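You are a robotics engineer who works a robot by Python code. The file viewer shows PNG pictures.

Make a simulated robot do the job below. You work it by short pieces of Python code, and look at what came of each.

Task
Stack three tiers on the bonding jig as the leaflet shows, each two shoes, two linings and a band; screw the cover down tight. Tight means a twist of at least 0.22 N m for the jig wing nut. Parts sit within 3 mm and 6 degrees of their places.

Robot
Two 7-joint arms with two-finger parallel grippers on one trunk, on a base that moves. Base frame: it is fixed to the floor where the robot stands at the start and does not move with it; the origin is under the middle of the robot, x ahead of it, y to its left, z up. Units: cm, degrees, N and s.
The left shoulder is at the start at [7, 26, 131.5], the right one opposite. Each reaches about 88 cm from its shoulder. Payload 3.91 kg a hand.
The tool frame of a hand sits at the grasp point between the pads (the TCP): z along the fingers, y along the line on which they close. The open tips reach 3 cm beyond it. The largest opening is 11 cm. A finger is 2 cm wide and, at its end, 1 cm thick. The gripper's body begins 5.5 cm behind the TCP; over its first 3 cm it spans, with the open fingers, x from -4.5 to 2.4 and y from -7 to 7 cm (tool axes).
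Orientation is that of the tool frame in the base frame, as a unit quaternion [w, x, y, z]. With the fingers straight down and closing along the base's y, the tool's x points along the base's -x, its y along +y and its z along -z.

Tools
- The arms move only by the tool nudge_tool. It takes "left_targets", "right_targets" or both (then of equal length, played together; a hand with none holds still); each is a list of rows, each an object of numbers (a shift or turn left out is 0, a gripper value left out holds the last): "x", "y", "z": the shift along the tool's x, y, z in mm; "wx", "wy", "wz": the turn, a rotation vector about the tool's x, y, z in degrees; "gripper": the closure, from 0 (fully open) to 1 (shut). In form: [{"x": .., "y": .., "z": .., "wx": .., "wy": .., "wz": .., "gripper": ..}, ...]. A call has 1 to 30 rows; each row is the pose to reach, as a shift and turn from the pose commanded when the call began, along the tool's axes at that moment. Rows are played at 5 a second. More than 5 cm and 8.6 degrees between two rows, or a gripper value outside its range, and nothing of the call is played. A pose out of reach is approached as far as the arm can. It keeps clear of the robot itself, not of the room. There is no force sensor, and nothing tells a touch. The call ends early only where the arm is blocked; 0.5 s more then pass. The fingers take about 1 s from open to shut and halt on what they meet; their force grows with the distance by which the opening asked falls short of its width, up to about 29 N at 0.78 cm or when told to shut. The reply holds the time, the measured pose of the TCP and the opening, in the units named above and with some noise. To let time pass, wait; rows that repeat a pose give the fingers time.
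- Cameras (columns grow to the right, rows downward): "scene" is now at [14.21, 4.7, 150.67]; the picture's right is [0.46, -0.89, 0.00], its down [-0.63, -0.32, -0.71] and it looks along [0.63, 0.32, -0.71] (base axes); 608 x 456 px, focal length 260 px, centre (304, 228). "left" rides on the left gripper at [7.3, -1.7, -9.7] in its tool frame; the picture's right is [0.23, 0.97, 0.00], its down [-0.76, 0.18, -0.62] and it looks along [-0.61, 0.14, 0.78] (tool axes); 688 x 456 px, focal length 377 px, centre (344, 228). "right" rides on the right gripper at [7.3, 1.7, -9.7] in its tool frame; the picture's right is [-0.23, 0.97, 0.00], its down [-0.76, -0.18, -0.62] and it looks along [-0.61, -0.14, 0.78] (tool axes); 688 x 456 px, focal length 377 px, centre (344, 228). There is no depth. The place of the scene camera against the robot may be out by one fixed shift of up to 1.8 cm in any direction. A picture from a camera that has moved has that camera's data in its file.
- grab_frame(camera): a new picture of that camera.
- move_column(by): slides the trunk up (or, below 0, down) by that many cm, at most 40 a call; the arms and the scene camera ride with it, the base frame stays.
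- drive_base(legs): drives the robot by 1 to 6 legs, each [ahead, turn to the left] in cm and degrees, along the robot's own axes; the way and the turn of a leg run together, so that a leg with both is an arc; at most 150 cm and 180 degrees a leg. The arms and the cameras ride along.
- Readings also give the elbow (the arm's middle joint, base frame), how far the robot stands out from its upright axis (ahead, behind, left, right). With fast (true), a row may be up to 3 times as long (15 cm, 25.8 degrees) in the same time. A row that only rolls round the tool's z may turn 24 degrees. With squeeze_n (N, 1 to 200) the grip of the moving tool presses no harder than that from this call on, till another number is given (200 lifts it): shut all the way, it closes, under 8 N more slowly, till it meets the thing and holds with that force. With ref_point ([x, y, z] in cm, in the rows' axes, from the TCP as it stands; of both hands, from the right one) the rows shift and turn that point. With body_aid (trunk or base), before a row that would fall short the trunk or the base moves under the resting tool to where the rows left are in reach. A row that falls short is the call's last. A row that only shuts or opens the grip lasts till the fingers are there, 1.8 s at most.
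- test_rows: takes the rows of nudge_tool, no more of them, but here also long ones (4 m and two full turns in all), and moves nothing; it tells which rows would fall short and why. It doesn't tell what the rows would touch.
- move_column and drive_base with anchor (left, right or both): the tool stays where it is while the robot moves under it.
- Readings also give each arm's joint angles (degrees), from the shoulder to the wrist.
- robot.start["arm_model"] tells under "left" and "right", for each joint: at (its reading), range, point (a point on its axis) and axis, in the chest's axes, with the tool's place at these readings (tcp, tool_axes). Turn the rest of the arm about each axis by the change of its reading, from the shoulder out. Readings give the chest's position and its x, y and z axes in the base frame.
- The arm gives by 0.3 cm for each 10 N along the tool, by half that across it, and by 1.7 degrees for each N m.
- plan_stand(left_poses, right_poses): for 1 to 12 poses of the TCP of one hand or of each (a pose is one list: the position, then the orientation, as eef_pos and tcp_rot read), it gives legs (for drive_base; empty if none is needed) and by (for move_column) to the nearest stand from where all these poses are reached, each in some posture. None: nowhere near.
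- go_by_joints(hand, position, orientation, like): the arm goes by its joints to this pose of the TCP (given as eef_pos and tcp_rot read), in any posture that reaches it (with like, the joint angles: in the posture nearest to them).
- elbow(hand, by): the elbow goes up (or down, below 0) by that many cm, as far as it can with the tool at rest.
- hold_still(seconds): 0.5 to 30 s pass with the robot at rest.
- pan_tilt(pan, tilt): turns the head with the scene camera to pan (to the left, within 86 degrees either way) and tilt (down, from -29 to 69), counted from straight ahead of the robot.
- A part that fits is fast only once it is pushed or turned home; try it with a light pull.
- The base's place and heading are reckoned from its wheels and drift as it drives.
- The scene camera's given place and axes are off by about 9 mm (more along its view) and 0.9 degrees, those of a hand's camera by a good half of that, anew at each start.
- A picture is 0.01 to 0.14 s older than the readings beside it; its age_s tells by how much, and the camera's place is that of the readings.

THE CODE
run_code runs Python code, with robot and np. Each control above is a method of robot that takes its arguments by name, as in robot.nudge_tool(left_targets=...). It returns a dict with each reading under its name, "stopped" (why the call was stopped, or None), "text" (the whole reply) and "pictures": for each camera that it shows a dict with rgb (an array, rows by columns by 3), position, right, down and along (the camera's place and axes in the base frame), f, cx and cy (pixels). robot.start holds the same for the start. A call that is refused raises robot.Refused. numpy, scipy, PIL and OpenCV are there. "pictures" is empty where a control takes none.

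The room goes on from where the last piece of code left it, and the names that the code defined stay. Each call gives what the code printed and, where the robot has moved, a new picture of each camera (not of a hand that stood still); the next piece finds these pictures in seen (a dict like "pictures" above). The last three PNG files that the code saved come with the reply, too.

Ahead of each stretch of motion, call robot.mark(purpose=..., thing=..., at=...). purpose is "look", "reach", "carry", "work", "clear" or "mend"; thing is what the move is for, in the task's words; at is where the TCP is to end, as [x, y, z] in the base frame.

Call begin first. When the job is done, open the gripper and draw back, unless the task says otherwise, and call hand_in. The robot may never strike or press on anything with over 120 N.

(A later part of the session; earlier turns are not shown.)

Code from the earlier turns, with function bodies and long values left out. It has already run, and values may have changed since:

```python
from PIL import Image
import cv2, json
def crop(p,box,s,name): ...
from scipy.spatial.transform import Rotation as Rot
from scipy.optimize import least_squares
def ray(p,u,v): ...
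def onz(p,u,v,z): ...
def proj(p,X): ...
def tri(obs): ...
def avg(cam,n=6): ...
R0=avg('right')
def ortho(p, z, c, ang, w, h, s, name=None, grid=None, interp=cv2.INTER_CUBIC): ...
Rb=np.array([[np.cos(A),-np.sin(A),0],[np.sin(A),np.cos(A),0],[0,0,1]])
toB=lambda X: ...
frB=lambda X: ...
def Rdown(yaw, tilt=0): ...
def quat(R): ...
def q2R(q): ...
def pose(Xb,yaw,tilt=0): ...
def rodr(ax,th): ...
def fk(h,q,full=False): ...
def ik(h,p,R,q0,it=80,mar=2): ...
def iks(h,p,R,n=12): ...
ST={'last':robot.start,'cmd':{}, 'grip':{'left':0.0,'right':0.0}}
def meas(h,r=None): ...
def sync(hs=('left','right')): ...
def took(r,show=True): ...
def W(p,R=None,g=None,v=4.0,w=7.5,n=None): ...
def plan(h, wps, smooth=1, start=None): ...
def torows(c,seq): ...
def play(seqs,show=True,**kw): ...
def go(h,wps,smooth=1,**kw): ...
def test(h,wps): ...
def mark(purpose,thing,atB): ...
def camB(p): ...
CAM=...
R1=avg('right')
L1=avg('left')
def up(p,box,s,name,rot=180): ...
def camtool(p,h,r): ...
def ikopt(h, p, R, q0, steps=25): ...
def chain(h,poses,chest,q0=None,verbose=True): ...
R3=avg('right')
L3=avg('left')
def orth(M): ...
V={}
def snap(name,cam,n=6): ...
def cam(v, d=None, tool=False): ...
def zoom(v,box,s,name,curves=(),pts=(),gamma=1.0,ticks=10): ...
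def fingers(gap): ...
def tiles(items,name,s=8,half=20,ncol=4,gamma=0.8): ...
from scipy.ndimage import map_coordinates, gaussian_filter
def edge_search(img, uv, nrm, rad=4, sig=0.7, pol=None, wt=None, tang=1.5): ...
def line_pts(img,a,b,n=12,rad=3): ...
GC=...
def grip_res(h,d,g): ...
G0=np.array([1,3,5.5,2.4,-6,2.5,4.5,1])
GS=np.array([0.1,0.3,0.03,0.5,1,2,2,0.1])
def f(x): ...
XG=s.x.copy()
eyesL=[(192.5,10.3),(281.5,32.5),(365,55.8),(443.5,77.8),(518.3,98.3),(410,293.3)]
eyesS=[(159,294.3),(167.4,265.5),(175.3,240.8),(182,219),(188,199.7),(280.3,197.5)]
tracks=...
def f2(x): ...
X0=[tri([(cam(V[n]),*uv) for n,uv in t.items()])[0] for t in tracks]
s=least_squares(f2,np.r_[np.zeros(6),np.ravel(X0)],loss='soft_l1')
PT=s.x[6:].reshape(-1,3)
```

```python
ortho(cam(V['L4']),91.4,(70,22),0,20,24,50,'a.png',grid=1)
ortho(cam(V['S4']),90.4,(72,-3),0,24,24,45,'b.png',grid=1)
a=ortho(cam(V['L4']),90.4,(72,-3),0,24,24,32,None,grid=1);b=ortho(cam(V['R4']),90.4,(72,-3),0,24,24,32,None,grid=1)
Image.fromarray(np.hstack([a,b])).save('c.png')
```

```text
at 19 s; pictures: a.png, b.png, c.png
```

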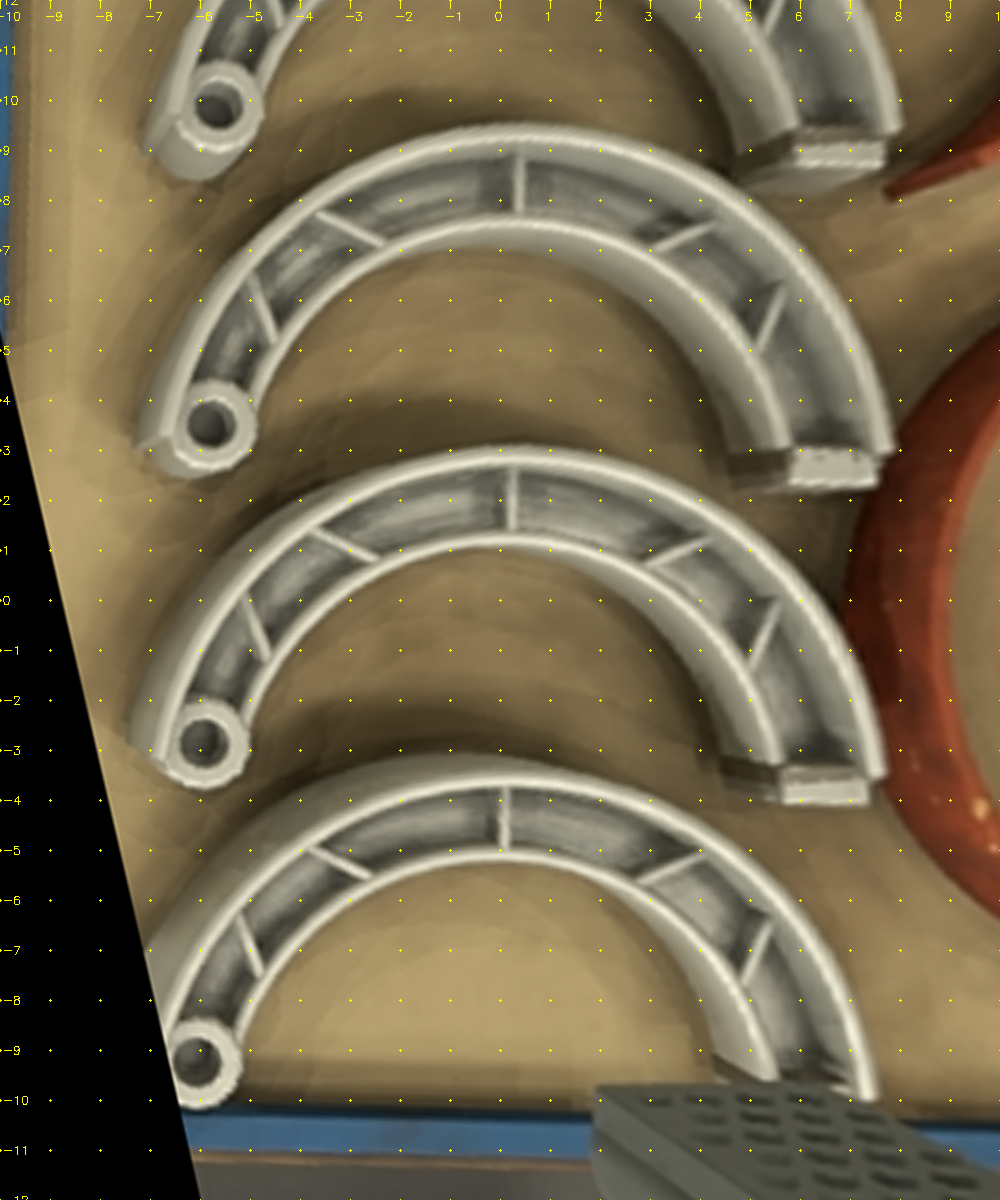

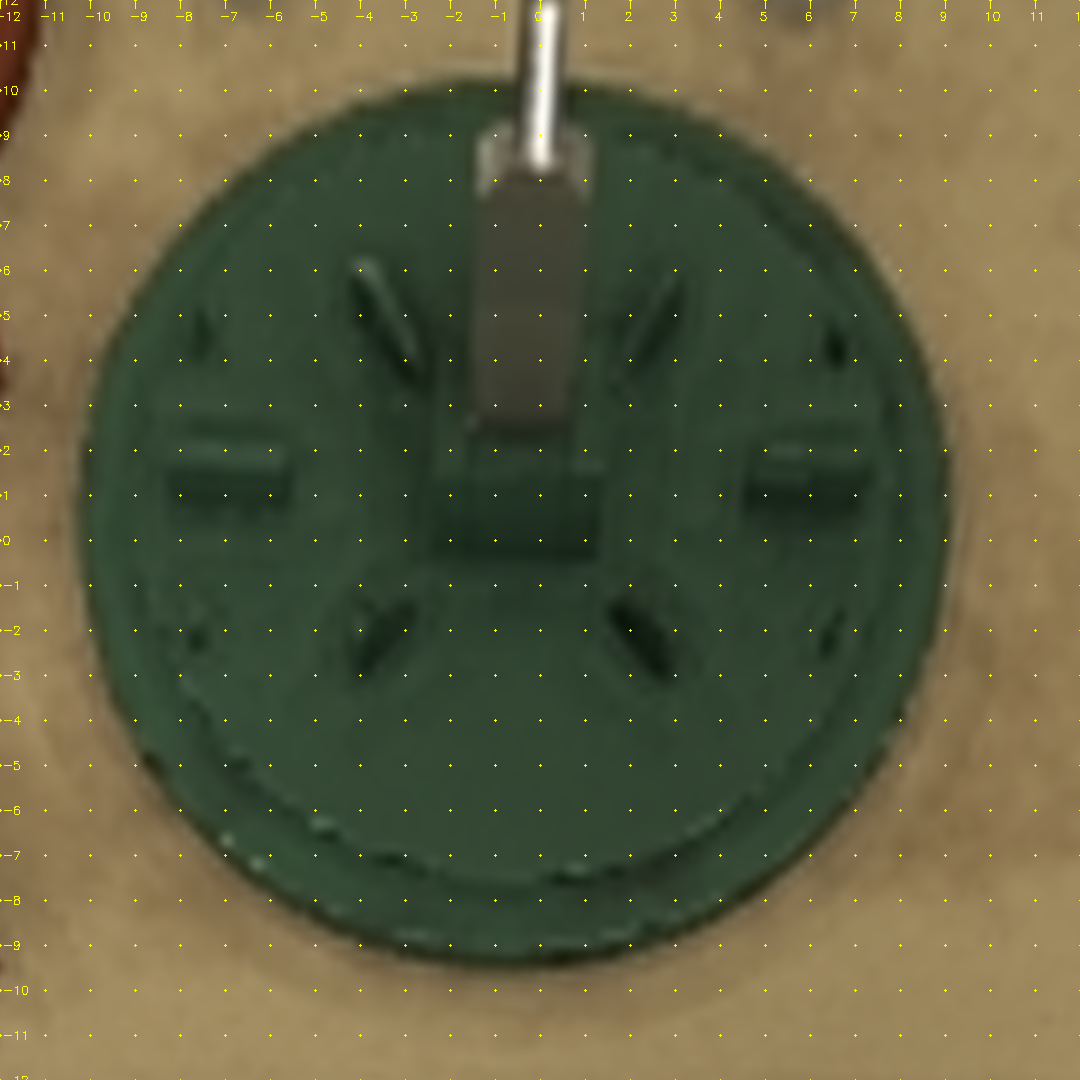

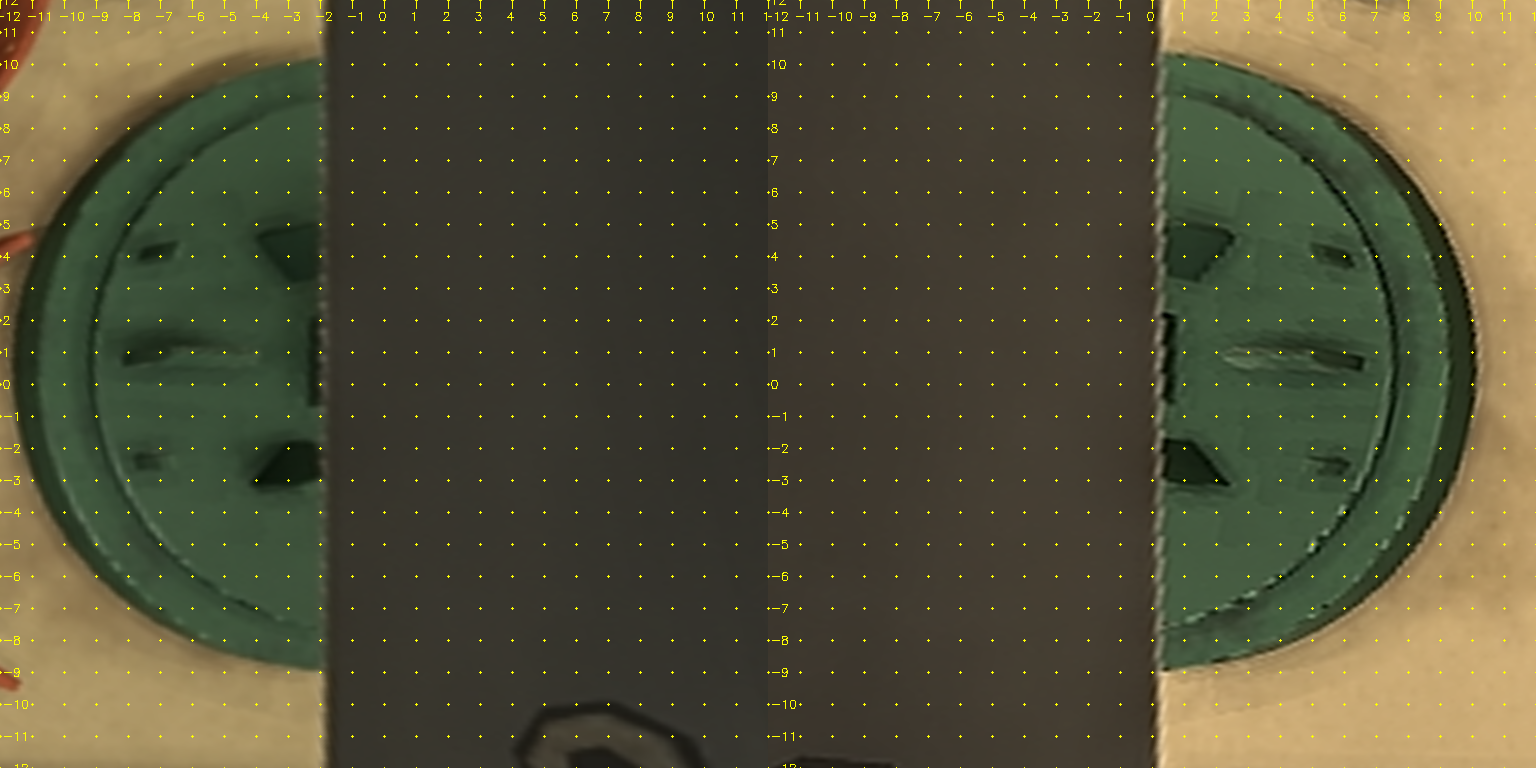

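```python
SH=dict(zf=89.0,sRo=7.35,sRi=5.45,sH=2.4,sA=83.,eX=1.35,eY=6.15,eR=0.9,pX0=0.3,pX1=0.9,pY0=5.3,pY1=7.1,
        lRi=7.35,lRo=7.75,lH=2.4,lA=62.,jR=9.7,jH=0.9,pR=8.3,pH=1.3,
        hX=1.4,hY=1.9,hH=2.5,oX=0.6,oY=1.1,oH=10.0,tR=0.4,tH=13.5,
        bRi=8.0,bRo=8.3,bH=1.5,gR=10.3,gW=0.75,dR=8.3,dT=0.3,cR=7.7,cT=0.3,cHR=1.3,cHH=1.5)
def prims(kind,S):
    # ('a',cx,cy,r0,r1,a0,a1,z0,z1,use) arcs and ('b',x0,x1,y0,y1,z0,z1,use) boxes in the part's frame
    if kind=='shoe': return [('a',0,0,S['sRi'],S['sRo'],-S['sA'],S['sA']-3,0,S['sH'],1),('a',S['eX'],S['eY'],0,S['eR'],-180,180,0,S['sH'],1),('b',S['pX0'],S['pX1'],-S['pY1'],-S['pY0'],0,S['sH'],1)]
    if kind=='lin': return [('a',0,0,S['lRi'],S['lRo'],-S['lA'],S['lA'],0,S['lH'],1)]
    if kind=='jig': return [('a',0,0,0,S['jR'],-180,180,0,S['jH'],1),('a',0,0,0,S['pR'],-180,180,S['jH'],S['pH'],2),('b',-S['hX'],S['hX'],-S['hY'],S['hY'],S['pH'],S['pH']+S['hH'],0),('b',-S['oX'],S['oX'],-S['oY'],S['oY'],S['pH']+S['hH'],S['oH'],3),('a',0,0,0,S['tR'],-180,180,S['oH'],S['tH'],3)]
    if kind=='band': return [('a',0,0,S['bRi'],S['bRo'],-180,180,0,S['bH'],1),('b',-S['gW'],S['gW'],S['bRo']-0.05,S['gR'],0,S['bH'],1),('b',-S['gW'],S['gW'],-S['gR'],-S['bRo']+0.05,0,S['bH'],1)]
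    if kind=='plate': return [('a',0,0,0,S['dR'],-180,180,0,S['dT'],1),('b',-S['hX'],S['hX'],-S['hY'],S['hY'],S['dT'],S['dT']+S['hH'],0)]
    if kind=='cover': return [('a',0,0,0,S['cR'],-180,180,0,S['cT'],1),('a',0,0,0,S['cHR'],-180,180,S['cT'],S['cHH'],0)]
def inside(pr,P,e=0.03):
    if pr[0]=='b': return (P[...,0]>pr[1]+e)&(P[...,0]<pr[2]-e)&(P[...,1]>pr[3]+e)&(P[...,1]<pr[4]-e)&(P[...,2]>pr[5]+e)&(P[...,2]<pr[6]-e)
    x=P[...,0]-pr[1];y=P[...,1]-pr[2];r=np.hypot(x,y);m=(r>pr[3]+(e if pr[3]>0 else -1))&(r<pr[4]-e)&(P[...,2]>pr[7]+e)&(P[...,2]<pr[8]-e)
    if pr[6]-pr[5]<359:
        a=np.degrees(np.arctan2(y,x));m&=(a>pr[5]+0.3)&(a<pr[6]-0.3)
    return m
def edges(kind,S):
    # sample points, tangents, the two face normals, contact flag, primitive index
    O=[];Z=np.array([0,0,1.])
    def add(P,T,n1,n2,c,i):
        n=len(P);O.append(np.c_[P,np.broadcast_to(T,(n,3)),np.broadcast_to(n1,(n,3)),np.broadcast_to(n2,(n,3)),np.full(n,c),np.full(n,i)])
    def seg(a,b,n1,n2,c,i,n=4):
        a,b=np.array(a,float),np.array(b,float);add(a+np.linspace(0.2,0.8,n)[:,None]*(b-a),(b-a)/np.linalg.norm(b-a),n1,n2,c,i)
    for i,pr in enumerate(prims(kind,S)):
        if not pr[-1]: continue
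        if pr[0]=='a':
            _,cx,cy,r0,r1,a0,a1,z0,z1,use=pr;full=a1-a0>359
            n=(100 if i<2 and kind!='shoe' and not(kind=='cover' and i==1) else 14) if full else 44
            a=np.radians(np.linspace(a0,a1,n+2)[1:-1]);U=np.c_[np.cos(a),np.sin(a),0*a];T=np.c_[-np.sin(a),np.cos(a),0*a]
            for r,sg in ((r1,1),(r0,-1)):
                if r<=0: continue
                add(U*r+[cx,cy,z1],T,sg*U,Z,2 if use==2 else 0,i)
                if use==1: add(U*r+[cx,cy,z0],T,sg*U,-Z,1,i)
            if not full and kind=='lin':
                for aa,sg in ((a0,-1),(a1,1)):
                    u=np.array([np.cos(np.radians(aa)),np.sin(np.radians(aa)),0]);t=sg*np.array([-u[1],u[0],0])
                    seg(u*r1+Z*z0,u*r1+Z*z1,u,t,0,i,6);seg(u*r0+Z*z0,u*r0+Z*z1,-u,t,0,i,6)
                    seg(u*r0+Z*z1,u*r1+Z*z1,Z,t,0,i,2);seg(u*r0+Z*z0,u*r1+Z*z0,-Z,t,1,i,2)
        else:
            _,x0,x1,y0,y1,z0,z1,use=pr;C=[(x0,y0),(x1,y0),(x1,y1),(x0,y1)];N=[(0,-1,0),(1,0,0),(0,1,0),(-1,0,0)]
            for k in range(4):
                a,b=C[k],C[(k+1)%4]
                if use==1: seg(a+(z1,),b+(z1,),N[k],Z,0,i);seg(a+(z0,),b+(z0,),N[k],-Z,1,i)
                seg(b+(z0,),b+(z1,),N[k],N[(k+1)%4],0,i,10 if use==3 else 4)
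    return np.vstack(O)
OB={}
def ob(name,kind,x,y,yaw,dz=0): OB[name]=dict(kind=kind,p=np.array([x,y,dz,yaw,0,0],float))
def opose(p,S):
    return np.array([p[0],p[1],S['zf']+p[2]]),Rot.from_rotvec(np.radians([p[4],p[5],0])).as_matrix()@Rot.from_euler('z',p[3],degrees=True).as_matrix()
def gmask(v):
    m=np.zeros(v['rgb'].shape[:2],np.uint8)
    if v['cam']=='scene': return m|v.get('mask',0)
    c=cam(v,tool=True);g=v['gap']/2
    def hull(P): cv2.fillConvexPoly(m,cv2.convexHull(proj(c,np.array(P)).round().astype(np.int32)),1)
    hull([[2.35,y,z] for y in (-5.3,5.6) for z in (-5.43,-9)] if v['cam']=='left' else [[2.35,y,z] for y in (-5.6,5.3) for z in (-5.43,-9)])
    for s in (1,-1):
        hull([[x,s*(g+y),z] for x in (-1,1) for y,z in ((0,3),(0.75,3),(1.05,2),(1.1,0),(0,-5.5))]);hull([[x,s*(g+y),z] for x in (-1,1) for y,z in ((0,0.3),(1.3,0.3),(1.65,-1),(1.8,-5.5),(0,-5.5))])
    return cv2.dilate(m,np.ones((7,7),np.uint8))
def visible(v,names,objs,S):
    c=cam(v);m=gmask(v);H,Wd=m.shape;out={};ts=np.r_[np.arange(0.08,4,0.09),np.arange(4,18,0.25)]
    for nm in names:
        o=objs[nm];E=edges(o['kind'],S);t,R=opose(o['p'],S);P=E[:,:3]@R.T+t;D=c['position']-P;D/=np.linalg.norm(D,axis=1)[:,None]
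        f1=np.sum(E[:,6:9]@R.T*D,1);f2=np.sum(E[:,9:12]@R.T*D,1)
        ok=(f1*f2<0)|((E[:,12]==2)&(f2>0))
        uv=proj(c,P);ok&=((P-c['position'])@c['along']>1)&(uv[:,0]>3)&(uv[:,0]<Wd-4)&(uv[:,1]>3)&(uv[:,1]<H-4)
        i=np.where(ok)[0];i=i[m[uv[i,1].astype(int),uv[i,0].astype(int)]==0]
        Q=P[i,None,:]+ts[None,:,None]*D[i,None,:];hid=np.zeros(len(i),bool)
        for n2,o2 in objs.items():
            if np.hypot(*(o2['p'][:2]-o['p'][:2]))>26: continue
            t2,R2_=opose(o2['p'],S);Ql=(Q-t2)@R2_
            for k,pr in enumerate(prims(o2['kind'],S)):
                hid|=inside(pr,Ql).any(1)
                if n2==nm: hid|=inside(pr,E[i,:3],-0.02)&(E[i,13]!=k)&(E[i,12]!=1 if o['kind']=='jig' else True)&(o['kind']!='jig')
        out[nm]=i[~hid]
    return out
def feat(v):
    if 'ft' not in v:
        f=np.log(v['rgb'].astype(np.float32)+12)*60;l=f.mean(2,keepdims=True);v['ft']=np.concatenate([0.45*l,(f-l)*1.6],2)
    return v['ft']
def snapobs(name): V[name]['objs']={k:dict(kind=o['kind'],p=o['p']) for k,o in OB.items()}
def fit(views,free,shape=(),cams=(),rads=(5,3,2),minS=1.2,quiet=False,extra=None):
    # views: {view:[part names]}; free: {part:[pose indices]}
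    keys=[(n,i) for n,ii in free.items() for i in ii]
    def unpack(x):
        S=dict(SH);S.update(zip(shape,x[len(keys):]));P={n:OB[n]['p'].copy() for vv in views.values() for n in vv}
        for (n,i),val in zip(keys,x): P[n][i]=val
        D={c:x[len(keys)+len(shape)+6*k:][:6] for k,c in enumerate(cams)}
        return S,P,D
    for rad in rads:
        M=[]
        for vn,names in views.items():
            v=V[vn];c=cam(v);objs={k:OB[k] for k in v.get('has',OB) if k in OB};objs.update({k:OB[k] for k in names});vis=visible(v,names,objs,SH)
            for nm in names:
                i=vis[nm]
                if not len(i): continue
                E=edges(OB[nm]['kind'],SH)[i];t,R=opose(OB[nm]['p'],SH);P=E[:,:3]@R.T+t;uv=proj(c,P);tg=proj(c,P+0.01*E[:,3:6]@R.T)-uv
                tg/=np.linalg.norm(tg,axis=1)[:,None]+1e-9;nr=np.c_[-tg[:,1],tg[:,0]]
                off,st=edge_search(feat(v),uv,nr,rad*(0.6 if v['cam']=='scene' else 1)+0.2,tang=0.7 if v['cam']=='scene' else 1.2)
                k=st>minS;M.append((vn,nm,i[k],uv[k]+off[k,None]*nr[k],nr[k]))
        x0=np.r_[[OB[n]['p'][i] for n,i in keys],[SH[s] for s in shape],np.ravel([CAM[c]['d'] for c in cams])]
        def res(x,split=False):
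            S,P,D=unpack(x);EE={};CC={};out=[]
            for vn,nm,i,uv,nr in M:
                kd=OB[nm]['kind']
                if kd not in EE: EE[kd]=edges(kd,S)[:,:3] if shape else E0[kd]
                if vn not in CC: CC[vn]=cam(V[vn],D.get(V[vn]['cam']))
                t,R=opose(P[nm],S);out.append(np.sum((proj(CC[vn],EE[kd][i]@R.T+t)-uv)*nr,1)/0.5)
            if split: return out
            out.append((x-x0)*0.3)
            for c in cams:
                if c=='scene': out.append(D[c]/[1,1,1,.7,.7,.7])
                else: out.append(np.array(grip_res(c,D[c],XG[12:]))*1.0)
            if extra: out.append(extra(S,P,D))
            return np.concatenate(out)
        E0={OB[nm]['kind']:edges(OB[nm]['kind'],SH)[:,:3] for _,nm,_,_,_ in M}
        s=least_squares(res,x0,loss='cauchy',f_scale=max(1,rad/2.5),max_nfev=25)
        S,P,D=unpack(s.x);SH.update(S)
        for n in free: OB[n]['p']=P[n]
        for c in cams: CAM[c]['d']=D[c].copy()
    if not quiet:
        rr=res(s.x,True);print('  '.join('%s/%s n%d %.2f'%(m[0],m[1],len(r),0.5*np.median(np.abs(r))) for m,r in zip(M,rr) if len(r)))
        sd=np.sqrt(np.diag(np.linalg.inv(s.jac.T@s.jac)))
        for n in free: print(' ',n,OB[n]['p'],'sd',np.array([sd[k] for k,(a,b) in enumerate(keys) if a==n]))
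        if shape: print(' ',{k:(round(float(SH[k]),2),round(float(sd[len(keys)+j]),2)) for j,k in enumerate(shape)})
        for c in cams: print(' ',c,CAM[c]['d'])
def show(vn,names,name,box=None,s=2,gamma=0.85):
    v=V[vn];c=cam(v);objs={k:OB[k] for k in v.get('has',OB) if k in OB};objs.update({k:OB[k] for k in names});vis=visible(v,names,objs,SH);cur=[]
    H,Wd=v['rgb'].shape[:2];box=box or (0,0,Wd,H if v['cam']=='scene' else 360);im=zoom(v,box,s,None,gamma=gamma,ticks=20 if s<4 else 10)
    for nm in names:
        E=edges(OB[nm]['kind'],SH)[vis[nm]];t,R=opose(OB[nm]['p'],SH)
        for p in (proj(c,E[:,:3]@R.T+t)-box[:2]+0.5)*s-0.5: cv2.circle(im,(int(p[0]*16),int(p[1]*16)),18,(0,255,255),-1,cv2.LINE_AA,4)
    if name: Image.fromarray(im).save(name)
    return im
for i in range(6): ob('s%d'%(i+1),'shoe',PT[i,0]-1.45,PT[i,1]-6.15,-1)
ob('jig','jig',72.9,-2.3,-1)
for i,(x,y) in enumerate(PT[7:11,:2][::-1]): ob('l%d'%(i+1),'lin',x-3.55,y-6.5,-1)
for n,(u,v),yaw in (('l5',(236.5,254),89),('l6',(262,201),-91)):
    X=onz(cam(V['S4']),u,v,91.2);ob(n,'lin',X[0],X[1]-7.6*np.sign(yaw),yaw)
for n,(u,v),k,yaw in (('p1',(217,166),'plate',-1),('p2',(276,164),'plate',89),('cov',(330.5,161),'cover',0)):
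    X=onz(cam(V['S4']),u,v,89.3);ob(n,k,X[0]+0.5,X[1],yaw)
show('S4',list(OB),'a.png',(130,115,490,315),4);show('L4',list(OB),'b.png');show('R4',list(OB),'c.png');
```

```text
at 19 s; pictures: a.png, b.png, c.png
```

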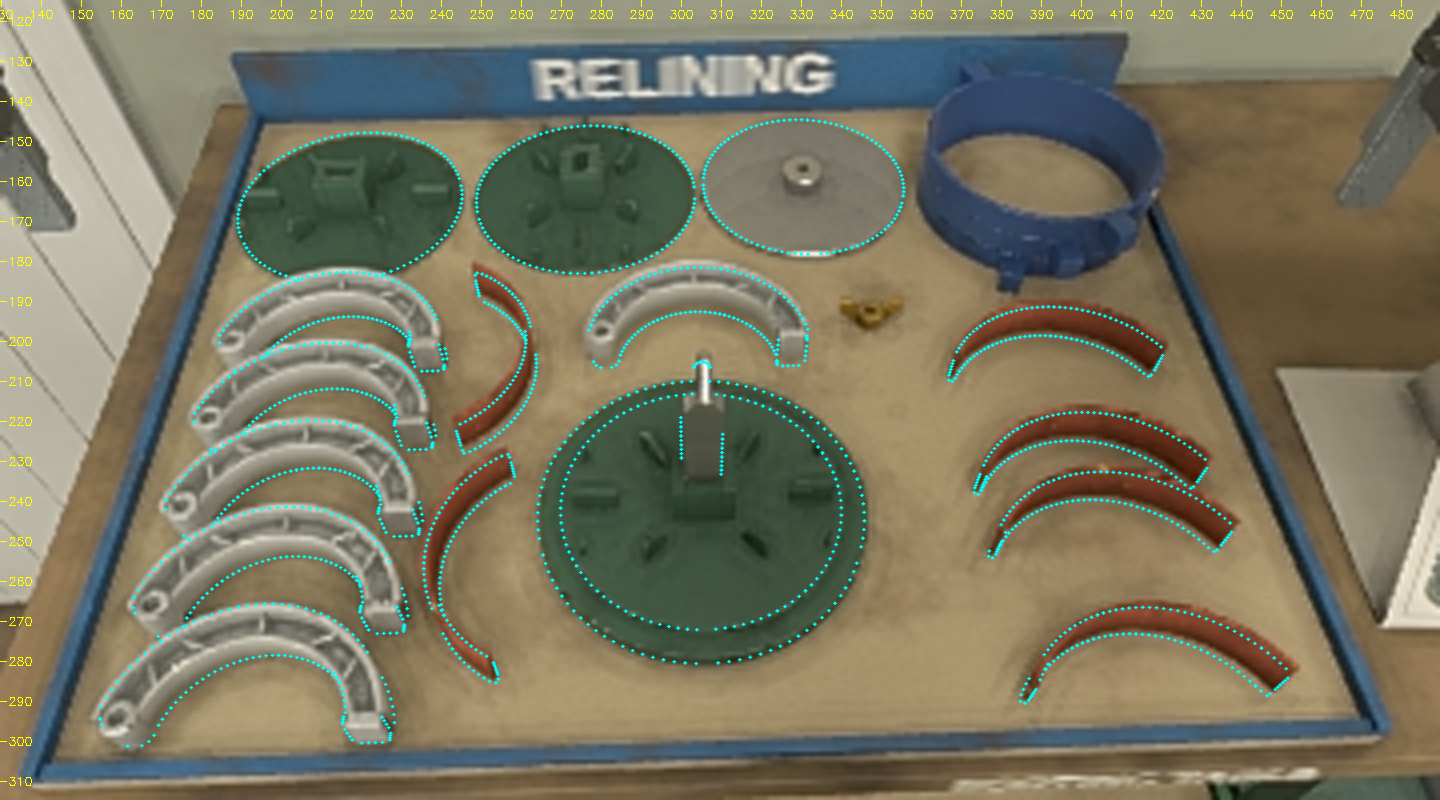

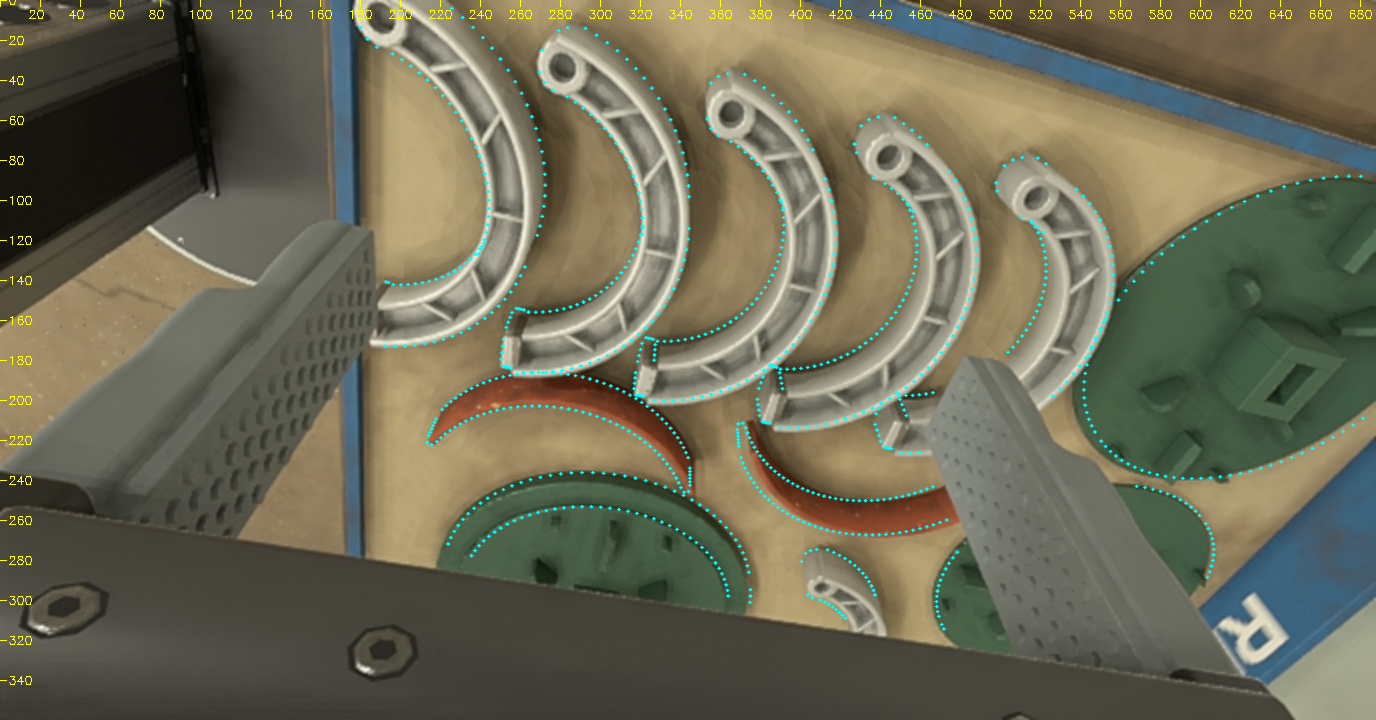

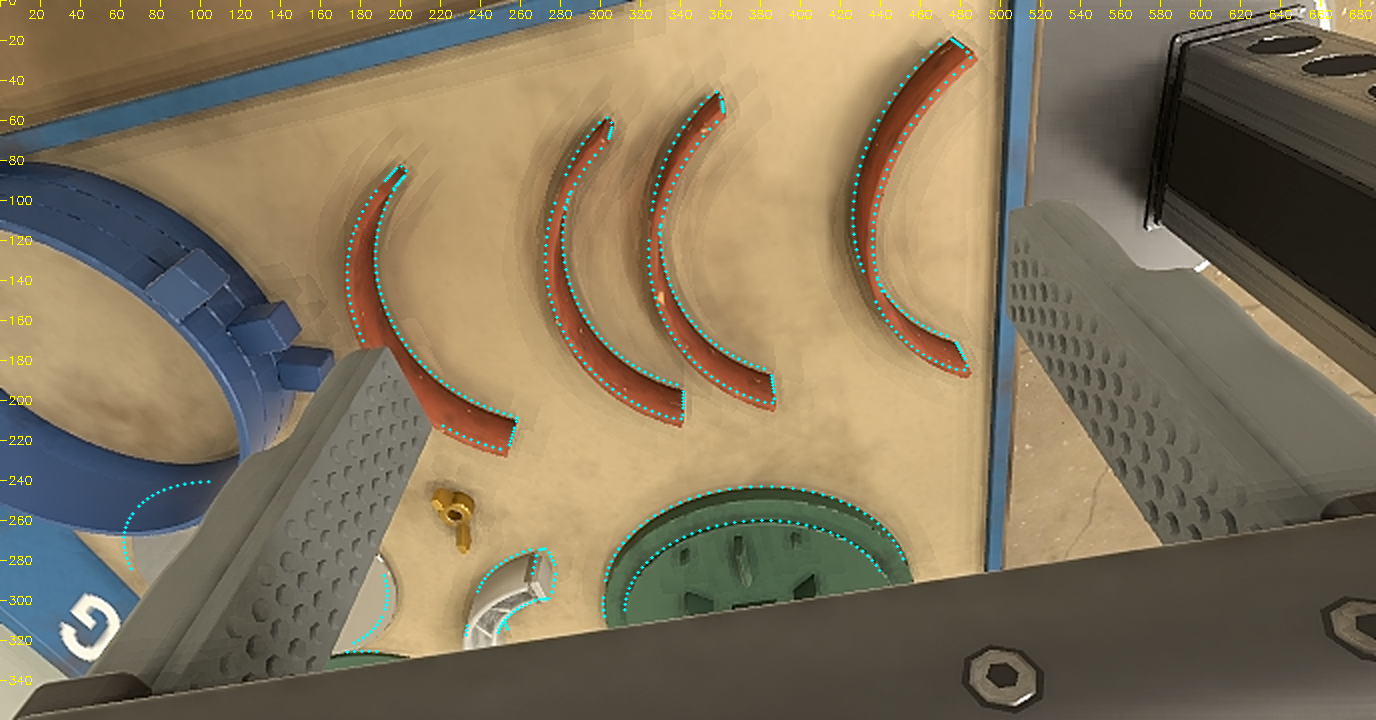

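```python
import time
SH['sH']=2.1;SH['zf']=89.2;SH['lH']=2.6
shoes=['s%d'%i for i in range(1,7)];lins=['l%d'%i for i in range(1,7)]
views={'S4':shoes+lins+['jig','p1','p2','cov'],'L4':shoes+['l5','l6','jig','p1','p2'],'R4':lins[:4]+['jig','s6']}
free={n:[0,1,3] for n in shoes+lins};free.update({n:[0,1] for n in ('jig','p1','p2','cov')})
t0=time.time()
fit(views,free,['zf'],['scene'],rads=(5,),quiet=True)
fit(views,free,['zf','sRo','sRi','sH','eX','eY','pX0','lRi','lRo','lH','lA','jR','jH','dR','cR','tH','oY'],['scene'],rads=(4,2.5,2))
print(time.time()-t0)
show('S4',list(OB),'a.png',(130,115,490,315),4);show('L4',list(OB),'b.png');show('R4',list(OB),'c.png');
```

```text
S4/s1 n113 0.32  S4/s2 n109 0.24  S4/s3 n109 0.26  S4/s4 n103 0.23  S4/s5 n99 0.28  S4/s6 n113 0.34  S4/l1 n102 0.14  S4/l2 n102 0.16  S4/l3 n104 0.15  S4/l4 n104 0.11  S4/l5 n103 0.23  S4/l6 n101 0.32  S4/jig n192 0.24  S4/p1 n85 0.31  S4/p2 n100 0.21  S4/cov n97 0.17  L4/s1 n86 0.24  L4/s2 n110 0.22  L4/s3 n115 0.22  L4/s4 n113 0.17  L4/s5 n79 0.21  L4/s6 n27 1.23  L4/l5 n93 0.24  L4/l6 n82 0.12  L4/jig n86 0.29  L4/p1 n64 0.13  L4/p2 n36 0.31  R4/l1 n102 0.10  R4/l2 n103 0.22  R4/l3 n104 0.17  R4/l4 n94 0.22  R4/jig n88 0.41  R4/s6 n51 0.61
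  s1 [59.295 21.976  0.    -3.443  0.     0.   ] sd [0.014 0.012 0.437]
  s2 [65.668 21.781  0.    -3.684  0.     0.   ] sd [0.014 0.011 0.341]
  s3 [72.057 21.593  0.    -3.566  0.     0.   ] sd [0.015 0.011 0.263]
  s4 [78.47  21.443  0.    -3.582  0.     0.   ] sd [0.015 0.011 0.292]
  s5 [84.892 21.294  0.    -3.61   0.     0.   ] sd [0.018 0.014 0.328]
  s6 [84.44  -2.586  0.    -3.347  0.     0.   ] sd [0.029 0.021 0.399]
  l1 [ 56.365 -25.365   0.     -1.518   0.      0.   ] sd [0.017 0.011 0.108]
  l2 [ 65.378 -25.576   0.     -1.291   0.      0.   ] sd [0.018 0.012 0.122]
  l3 [ 69.878 -25.687   0.     -0.975   0.      0.   ] sd [0.017 0.012 0.127]
  l4 [ 78.863 -25.91    0.     -1.076   0.      0.   ] sd [0.02  0.012 0.162]
  l5 [69.511  5.798  0.    88.799  0.     0.   ] sd [0.013 0.021 0.23 ]
  l6 [ 85.547  16.117   0.    -91.058   0.      0.   ] sd [0.018 0.02  0.607]
  jig [72.677 -2.236  0.    -1.     0.     0.   ] sd [0.014 0.01 ]
  p1 [101.384  22.532   0.     -1.      0.      0.   ] sd [0.019 0.014]
  p2 [101.694   5.053   0.     89.      0.      0.   ] sd [0.024 0.024]
  cov [102.009 -11.687   0.      0.      0.      0.   ] sd [0.051 0.035]
  {'zf': (89.15, 0.01), 'sRo': (7.43, 0.01), 'sRi': (5.55, 0.01), 'sH': (2.43, 0.02), 'eX': (1.05, 0.04), 'eY': (6.27, 0.01), 'pX0': (0.64, 0.03), 'lRi': (7.4, 0.01), 'lRo': (7.85, 0.01), 'lH': (2.49, 0.02), 'lA': (62.09, 0.12), 'jR': (9.75, 0.01), 'jH': (0.67, 0.06), 'dR': (8.18, 0.01), 'cR': (7.6, 0.03), 'tH': (13.35, 0.1), 'oY': (1.04, 0.03)}
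  scene [-1.179  0.068  0.574  0.127  0.864  0.528]
20.932388305664062
at 19 s; pictures: a.png, b.png, c.png
```

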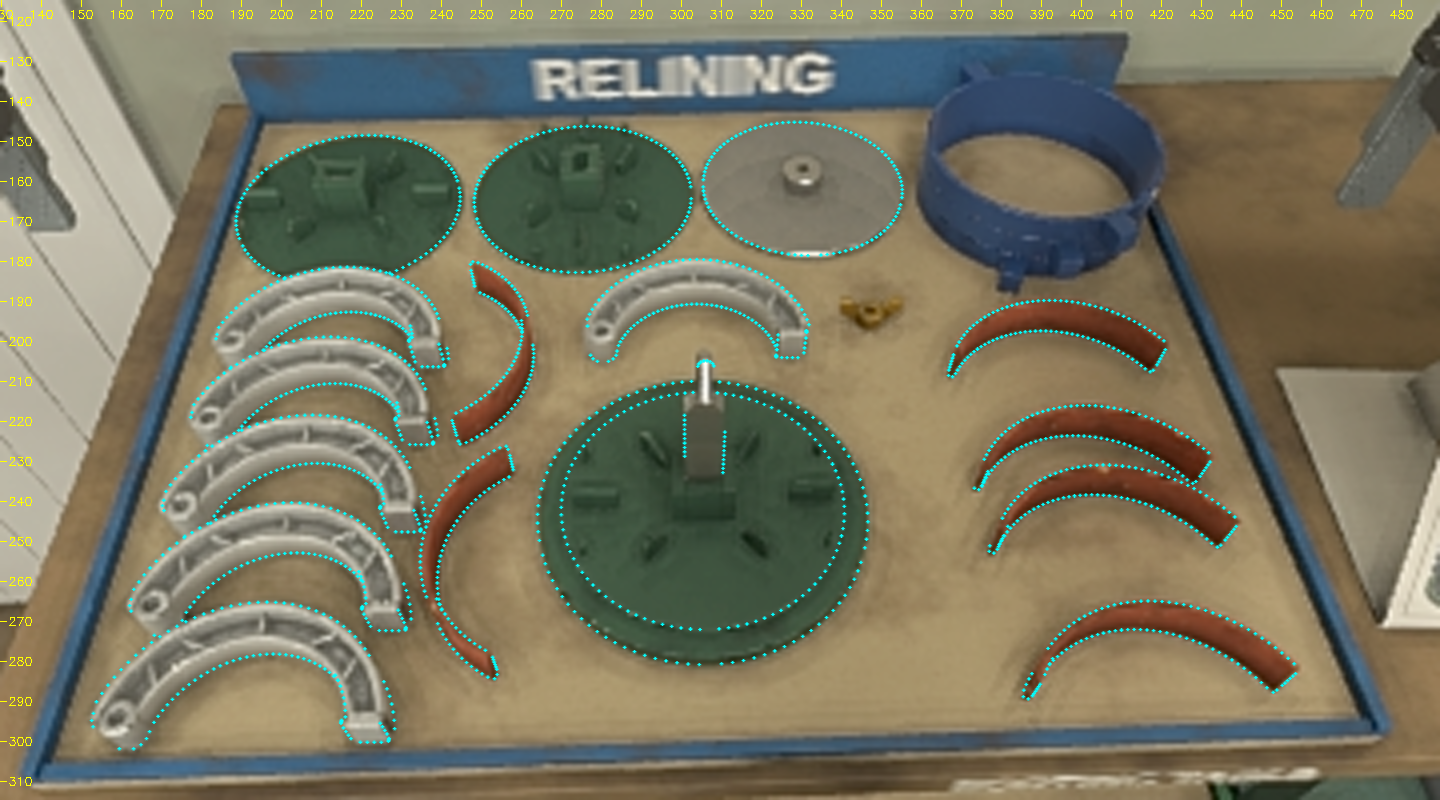

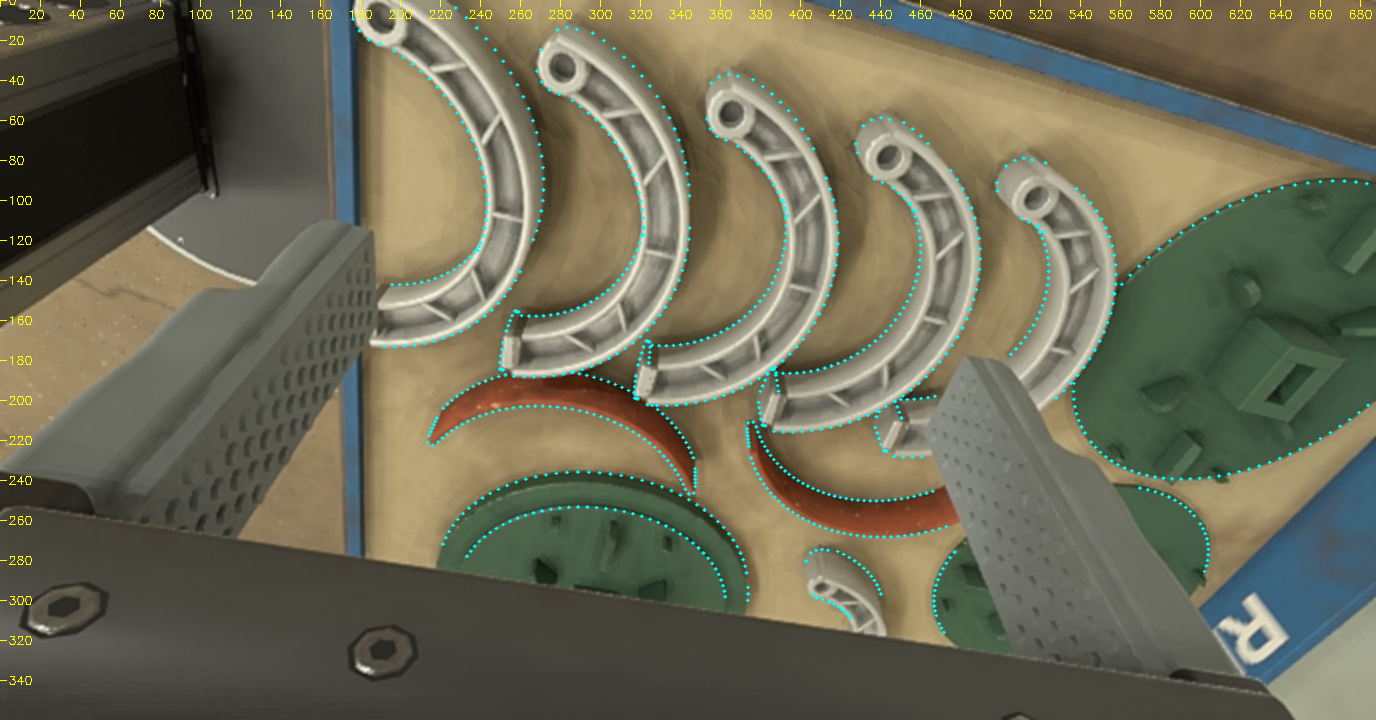

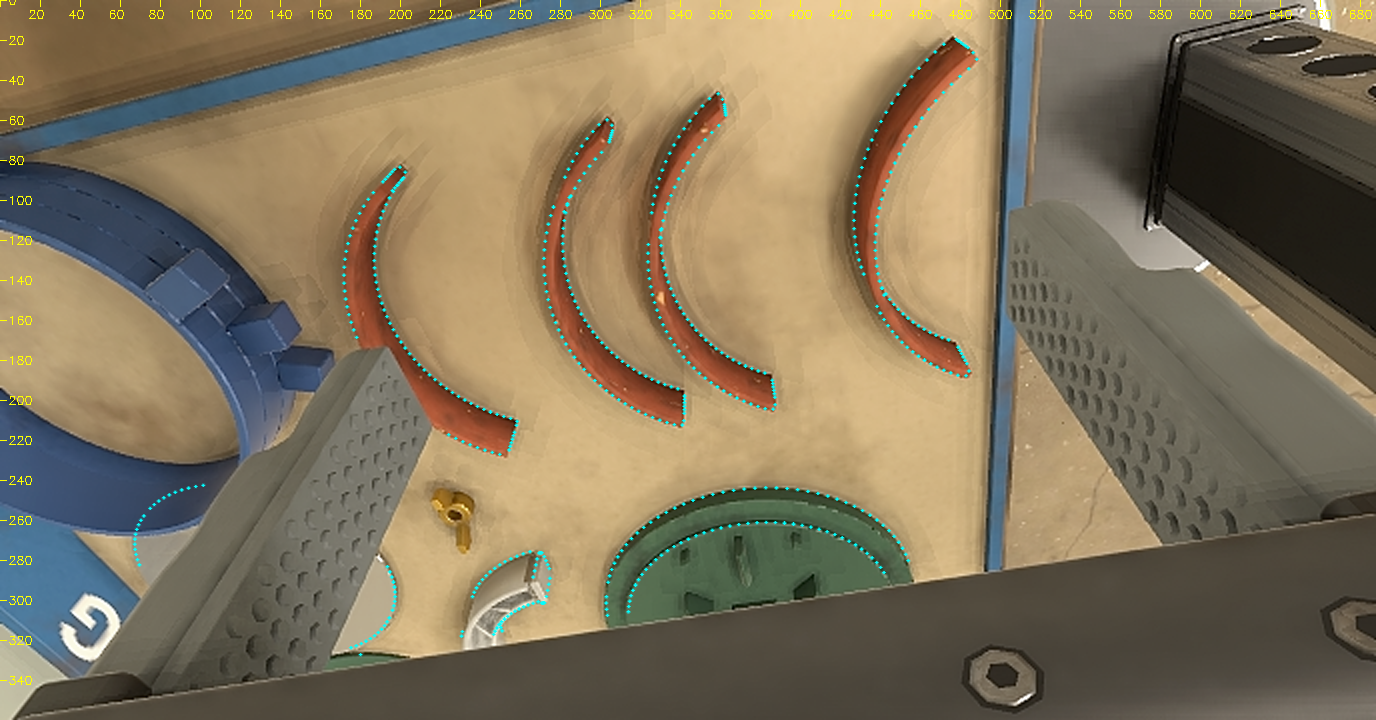

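```python
def feat(v):
    if 'ft2' not in v:
        f=v['rgb'].astype(np.float32);l=f.mean(2,keepdims=True);v['ft2']=np.concatenate([0.4*l,(f-l)*1.3],2)
    return v['ft2']
for n in shoes: OB[n]['p'][3]=-1.4
OB['jig']['p'][3]=-1.4;SH.update(eX=1.3,eY=6.2,pX0=0.4,pX1=1.0)
free={n:[0,1,3] for n in lins};free.update({n:[0,1] for n in shoes+['jig','p1','p2','cov']})
fit(views,free,['zf','sRo','sRi','sH','eX','eY','eR','pX0','lRi','lRo','lH','lA','jR','jH','dR','cR','pR','pH'],['scene'],rads=(2.5,2))
def boxc(x0,x1,y0,y1,z0,z1):
    return np.array([[x0,y0,z0],[x1,y0,z0],[x1,y1,z0],[x0,y1,z0],[x0,y0,z0],[x0,y0,z1],[x1,y0,z1],[x1,y0,z0],[x1,y0,z1],[x1,y1,z1],[x1,y1,z0],[x1,y1,z1],[x0,y1,z1],[x0,y1,z0],[x0,y1,z1],[x0,y0,z1]])
ims=[]
for n,box in (('L4',(10,90,160,240)),('R4',(455,80,605,230))):
    v=V[n];cs=[boxc(-2.35,2.35,-5.25,5.25,-5.45,-10)]+fingers(11)
    ims.append(zoom(V['S4'],box,5,None,[proj(cam(V['S4']),c@v['Rt'].T+v['pt']) for c in cs],gamma=0.6))
Image.fromarray(np.hstack(ims)).save('a.png')
```

```text
S4/s1 n104 0.40  S4/s2 n101 0.37  S4/s3 n101 0.49  S4/s4 n96 0.37  S4/s5 n98 0.35  S4/s6 n107 0.29  S4/l1 n102 0.08  S4/l2 n104 0.14  S4/l3 n110 0.11  S4/l4 n104 0.08  S4/l5 n103 0.27  S4/l6 n101 0.17  S4/jig n186 0.17  S4/p1 n85 0.22  S4/p2 n100 0.12  S4/cov n94 0.19  L4/s1 n86 0.25  L4/s2 n107 0.32  L4/s3 n111 0.26  L4/s4 n110 0.26  L4/s5 n77 0.25  L4/s6 n26 0.62  L4/l5 n95 0.16  L4/l6 n82 0.12  L4/jig n87 0.22  L4/p1 n60 0.07  L4/p2 n39 0.10  R4/l1 n102 0.11  R4/l2 n103 0.12  R4/l3 n103 0.12  R4/l4 n94 0.10  R4/jig n87 0.42  R4/s6 n48 0.38
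  l1 [ 56.306 -25.368   0.     -1.379   0.      0.   ] sd [0.016 0.011 0.103]
  l2 [ 65.314 -25.573   0.     -1.267   0.      0.   ] sd [0.015 0.012 0.098]
  l3 [ 69.82  -25.675   0.     -1.246   0.      0.   ] sd [0.016 0.011 0.123]
  l4 [ 78.813 -25.893   0.     -1.275   0.      0.   ] sd [0.017 0.011 0.153]
  l5 [69.504  5.773  0.    88.572  0.     0.   ] sd [0.011 0.02  0.249]
  l6 [ 85.508  16.16    0.    -91.05    0.      0.   ] sd [0.018 0.019 0.393]
  s1 [59.279 21.974  0.    -1.4    0.     0.   ] sd [0.016 0.013]
  s2 [65.663 21.781  0.    -1.4    0.     0.   ] sd [0.016 0.012]
  s3 [72.064 21.598  0.    -1.4    0.     0.   ] sd [0.016 0.013]
  s4 [78.481 21.442  0.    -1.4    0.     0.   ] sd [0.017 0.014]
  s5 [84.911 21.284  0.    -1.4    0.     0.   ] sd [0.019 0.014]
  s6 [84.35 -2.54  0.   -1.4   0.    0.  ] sd [0.027 0.018]
  jig [72.657 -2.231  0.    -1.4    0.     0.   ] sd [0.015 0.009]
  p1 [101.431  22.538   0.     -1.      0.      0.   ] sd [0.02  0.012]
  p2 [101.686   5.072   0.     89.      0.      0.   ] sd [0.021 0.021]
  cov [101.83  -11.541   0.      0.      0.      0.   ] sd [0.05  0.036]
  {'zf': (89.1, 0.01), 'sRo': (7.4, 0.01), 'sRi': (5.58, 0.01), 'sH': (2.47, 0.02), 'eX': (1.38, 0.04), 'eY': (6.26, 0.03), 'eR': (0.96, 0.03), 'pX0': (0.42, 0.02), 'lRi': (7.46, 0.01), 'lRo': (7.85, 0.01), 'lH': (2.62, 0.02), 'lA': (61.87, 0.1), 'jR': (9.76, 0.01), 'jH': (0.89, 0.05), 'dR': (8.29, 0.01), 'cR': (7.87, 0.03), 'pR': (8.32, 0.02), 'pH': (1.36, 0.03)}
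  scene [-1.039  0.092  0.573  0.142  0.73   0.538]
at 19 s; pictures: a.png
```

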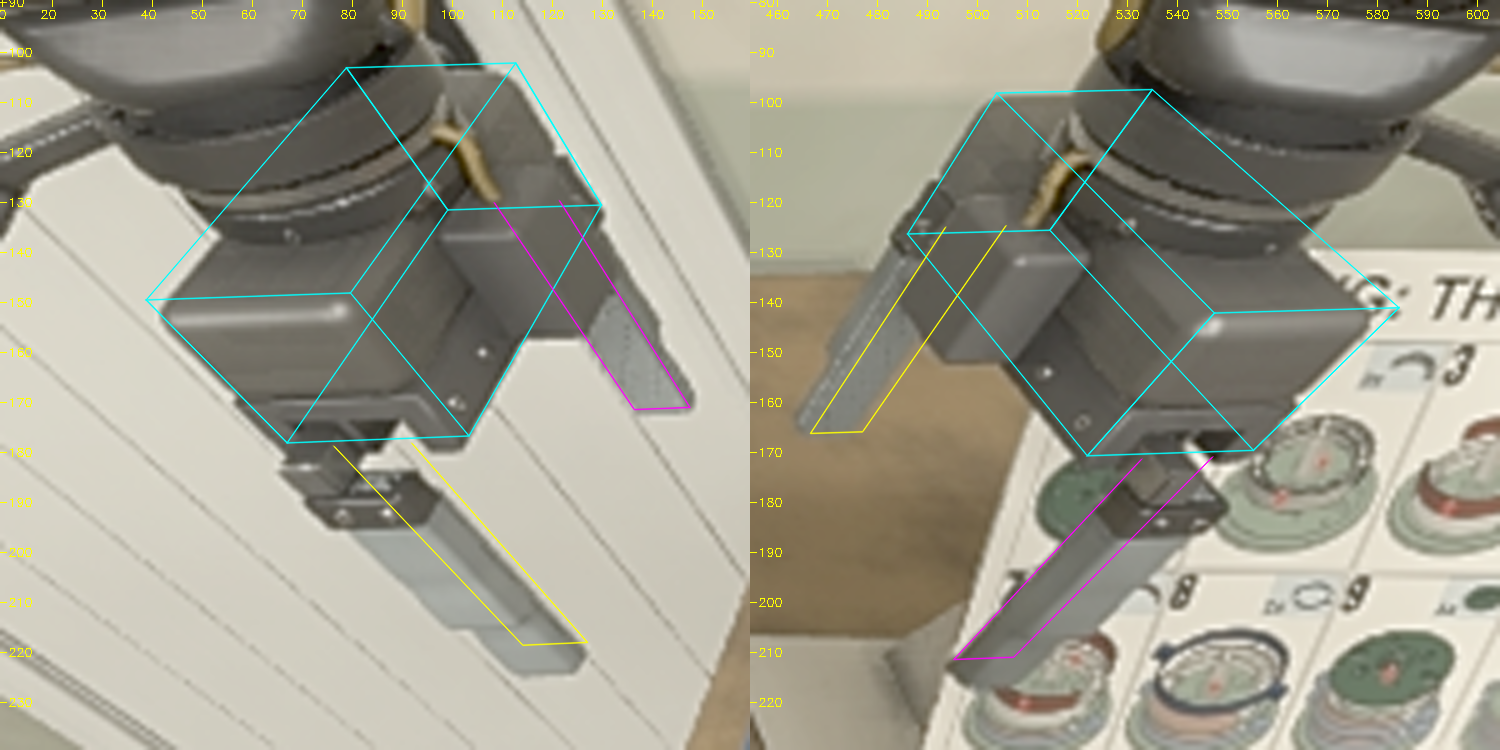

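```python
def resync(v): ST['cmd'][v['cam']]=(frB(v['pt']),Rb@v['Rt'])
def G(gap): return 1-gap/11
def at(o,r,z,ang=0):
    p=OB[o]['p'] if isinstance(o,str) else o;a=np.radians(p[3]+ang);return np.array([p[0]+r*np.cos(a),p[1]+r*np.sin(a),z])
def yawof(R): return np.degrees(np.arctan2(-R[0,1],R[1,1]))
def rep(v):
    print(v['name'],'tool',v['pt'],'yaw %.2f'%yawof(v['Rt']),'z',v['Rt'][:,2],'| -cmd',v['pt']-v['cmd'][0],np.degrees(Rot.from_matrix(v['Rt']@v['cmd'][1].T).as_rotvec()),'| -meas',v['pt']-v['meas'][0])
resync(V['L4']);resync(V['R4'])
rS=(SH['sRo']+SH['sRi'])/2
g=at('s1',rS,SH['zf']+3.6)
mark('reach','shoe',g)
go('left',[W(g+[0,0,4.5],Rdown(-91.4),G(4.4),v=3.5)],smooth=2)
rep(snap('L5','left'));rep(snap('R5','right'));print(V['R5']['pt']-V['R4']['pt'])
show('L5',['s1','s2','s3','l5'],'a.png');
```

```text
t 20.5 stopped None
  left B [65.678 21.659 97.   ] gap 4.43 err [-0.091 -0.156 -0.199] [ 0.352  0.087 -0.012] q [110.8, 29.8, -123.5, 129.7, -61.6, 0.2, 93.4]
  right B [ 69.589 -33.38  111.93 ] gap 11.01 err [-0.125  0.062 -0.213] [-0.122 -0.059  0.019] q [132.8, 44.4, -124.4, 120.0, -73.4, 24.0, 69.8]
  chest [ 24.606  -0.25  124.56 ]
L5 tool [65.703 21.642 97.22 ] yaw -91.37 z [-0.001  0.005 -1.   ] | -cmd [-0.066 -0.174  0.021] [0.296 0.084 0.032] | -meas [ 0.025 -0.018  0.22 ]
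R5 tool [ 69.695 -33.434 112.143] yaw 89.82 z [ 0.  0. -1.] | -cmd [-0.019  0.008 -0.   ] [-0.003 -0.002  0.008] | -meas [ 0.106 -0.054  0.213]
[-0.019  0.008 -0.   ]
at 21 s; pictures: scene, left, a.png
```

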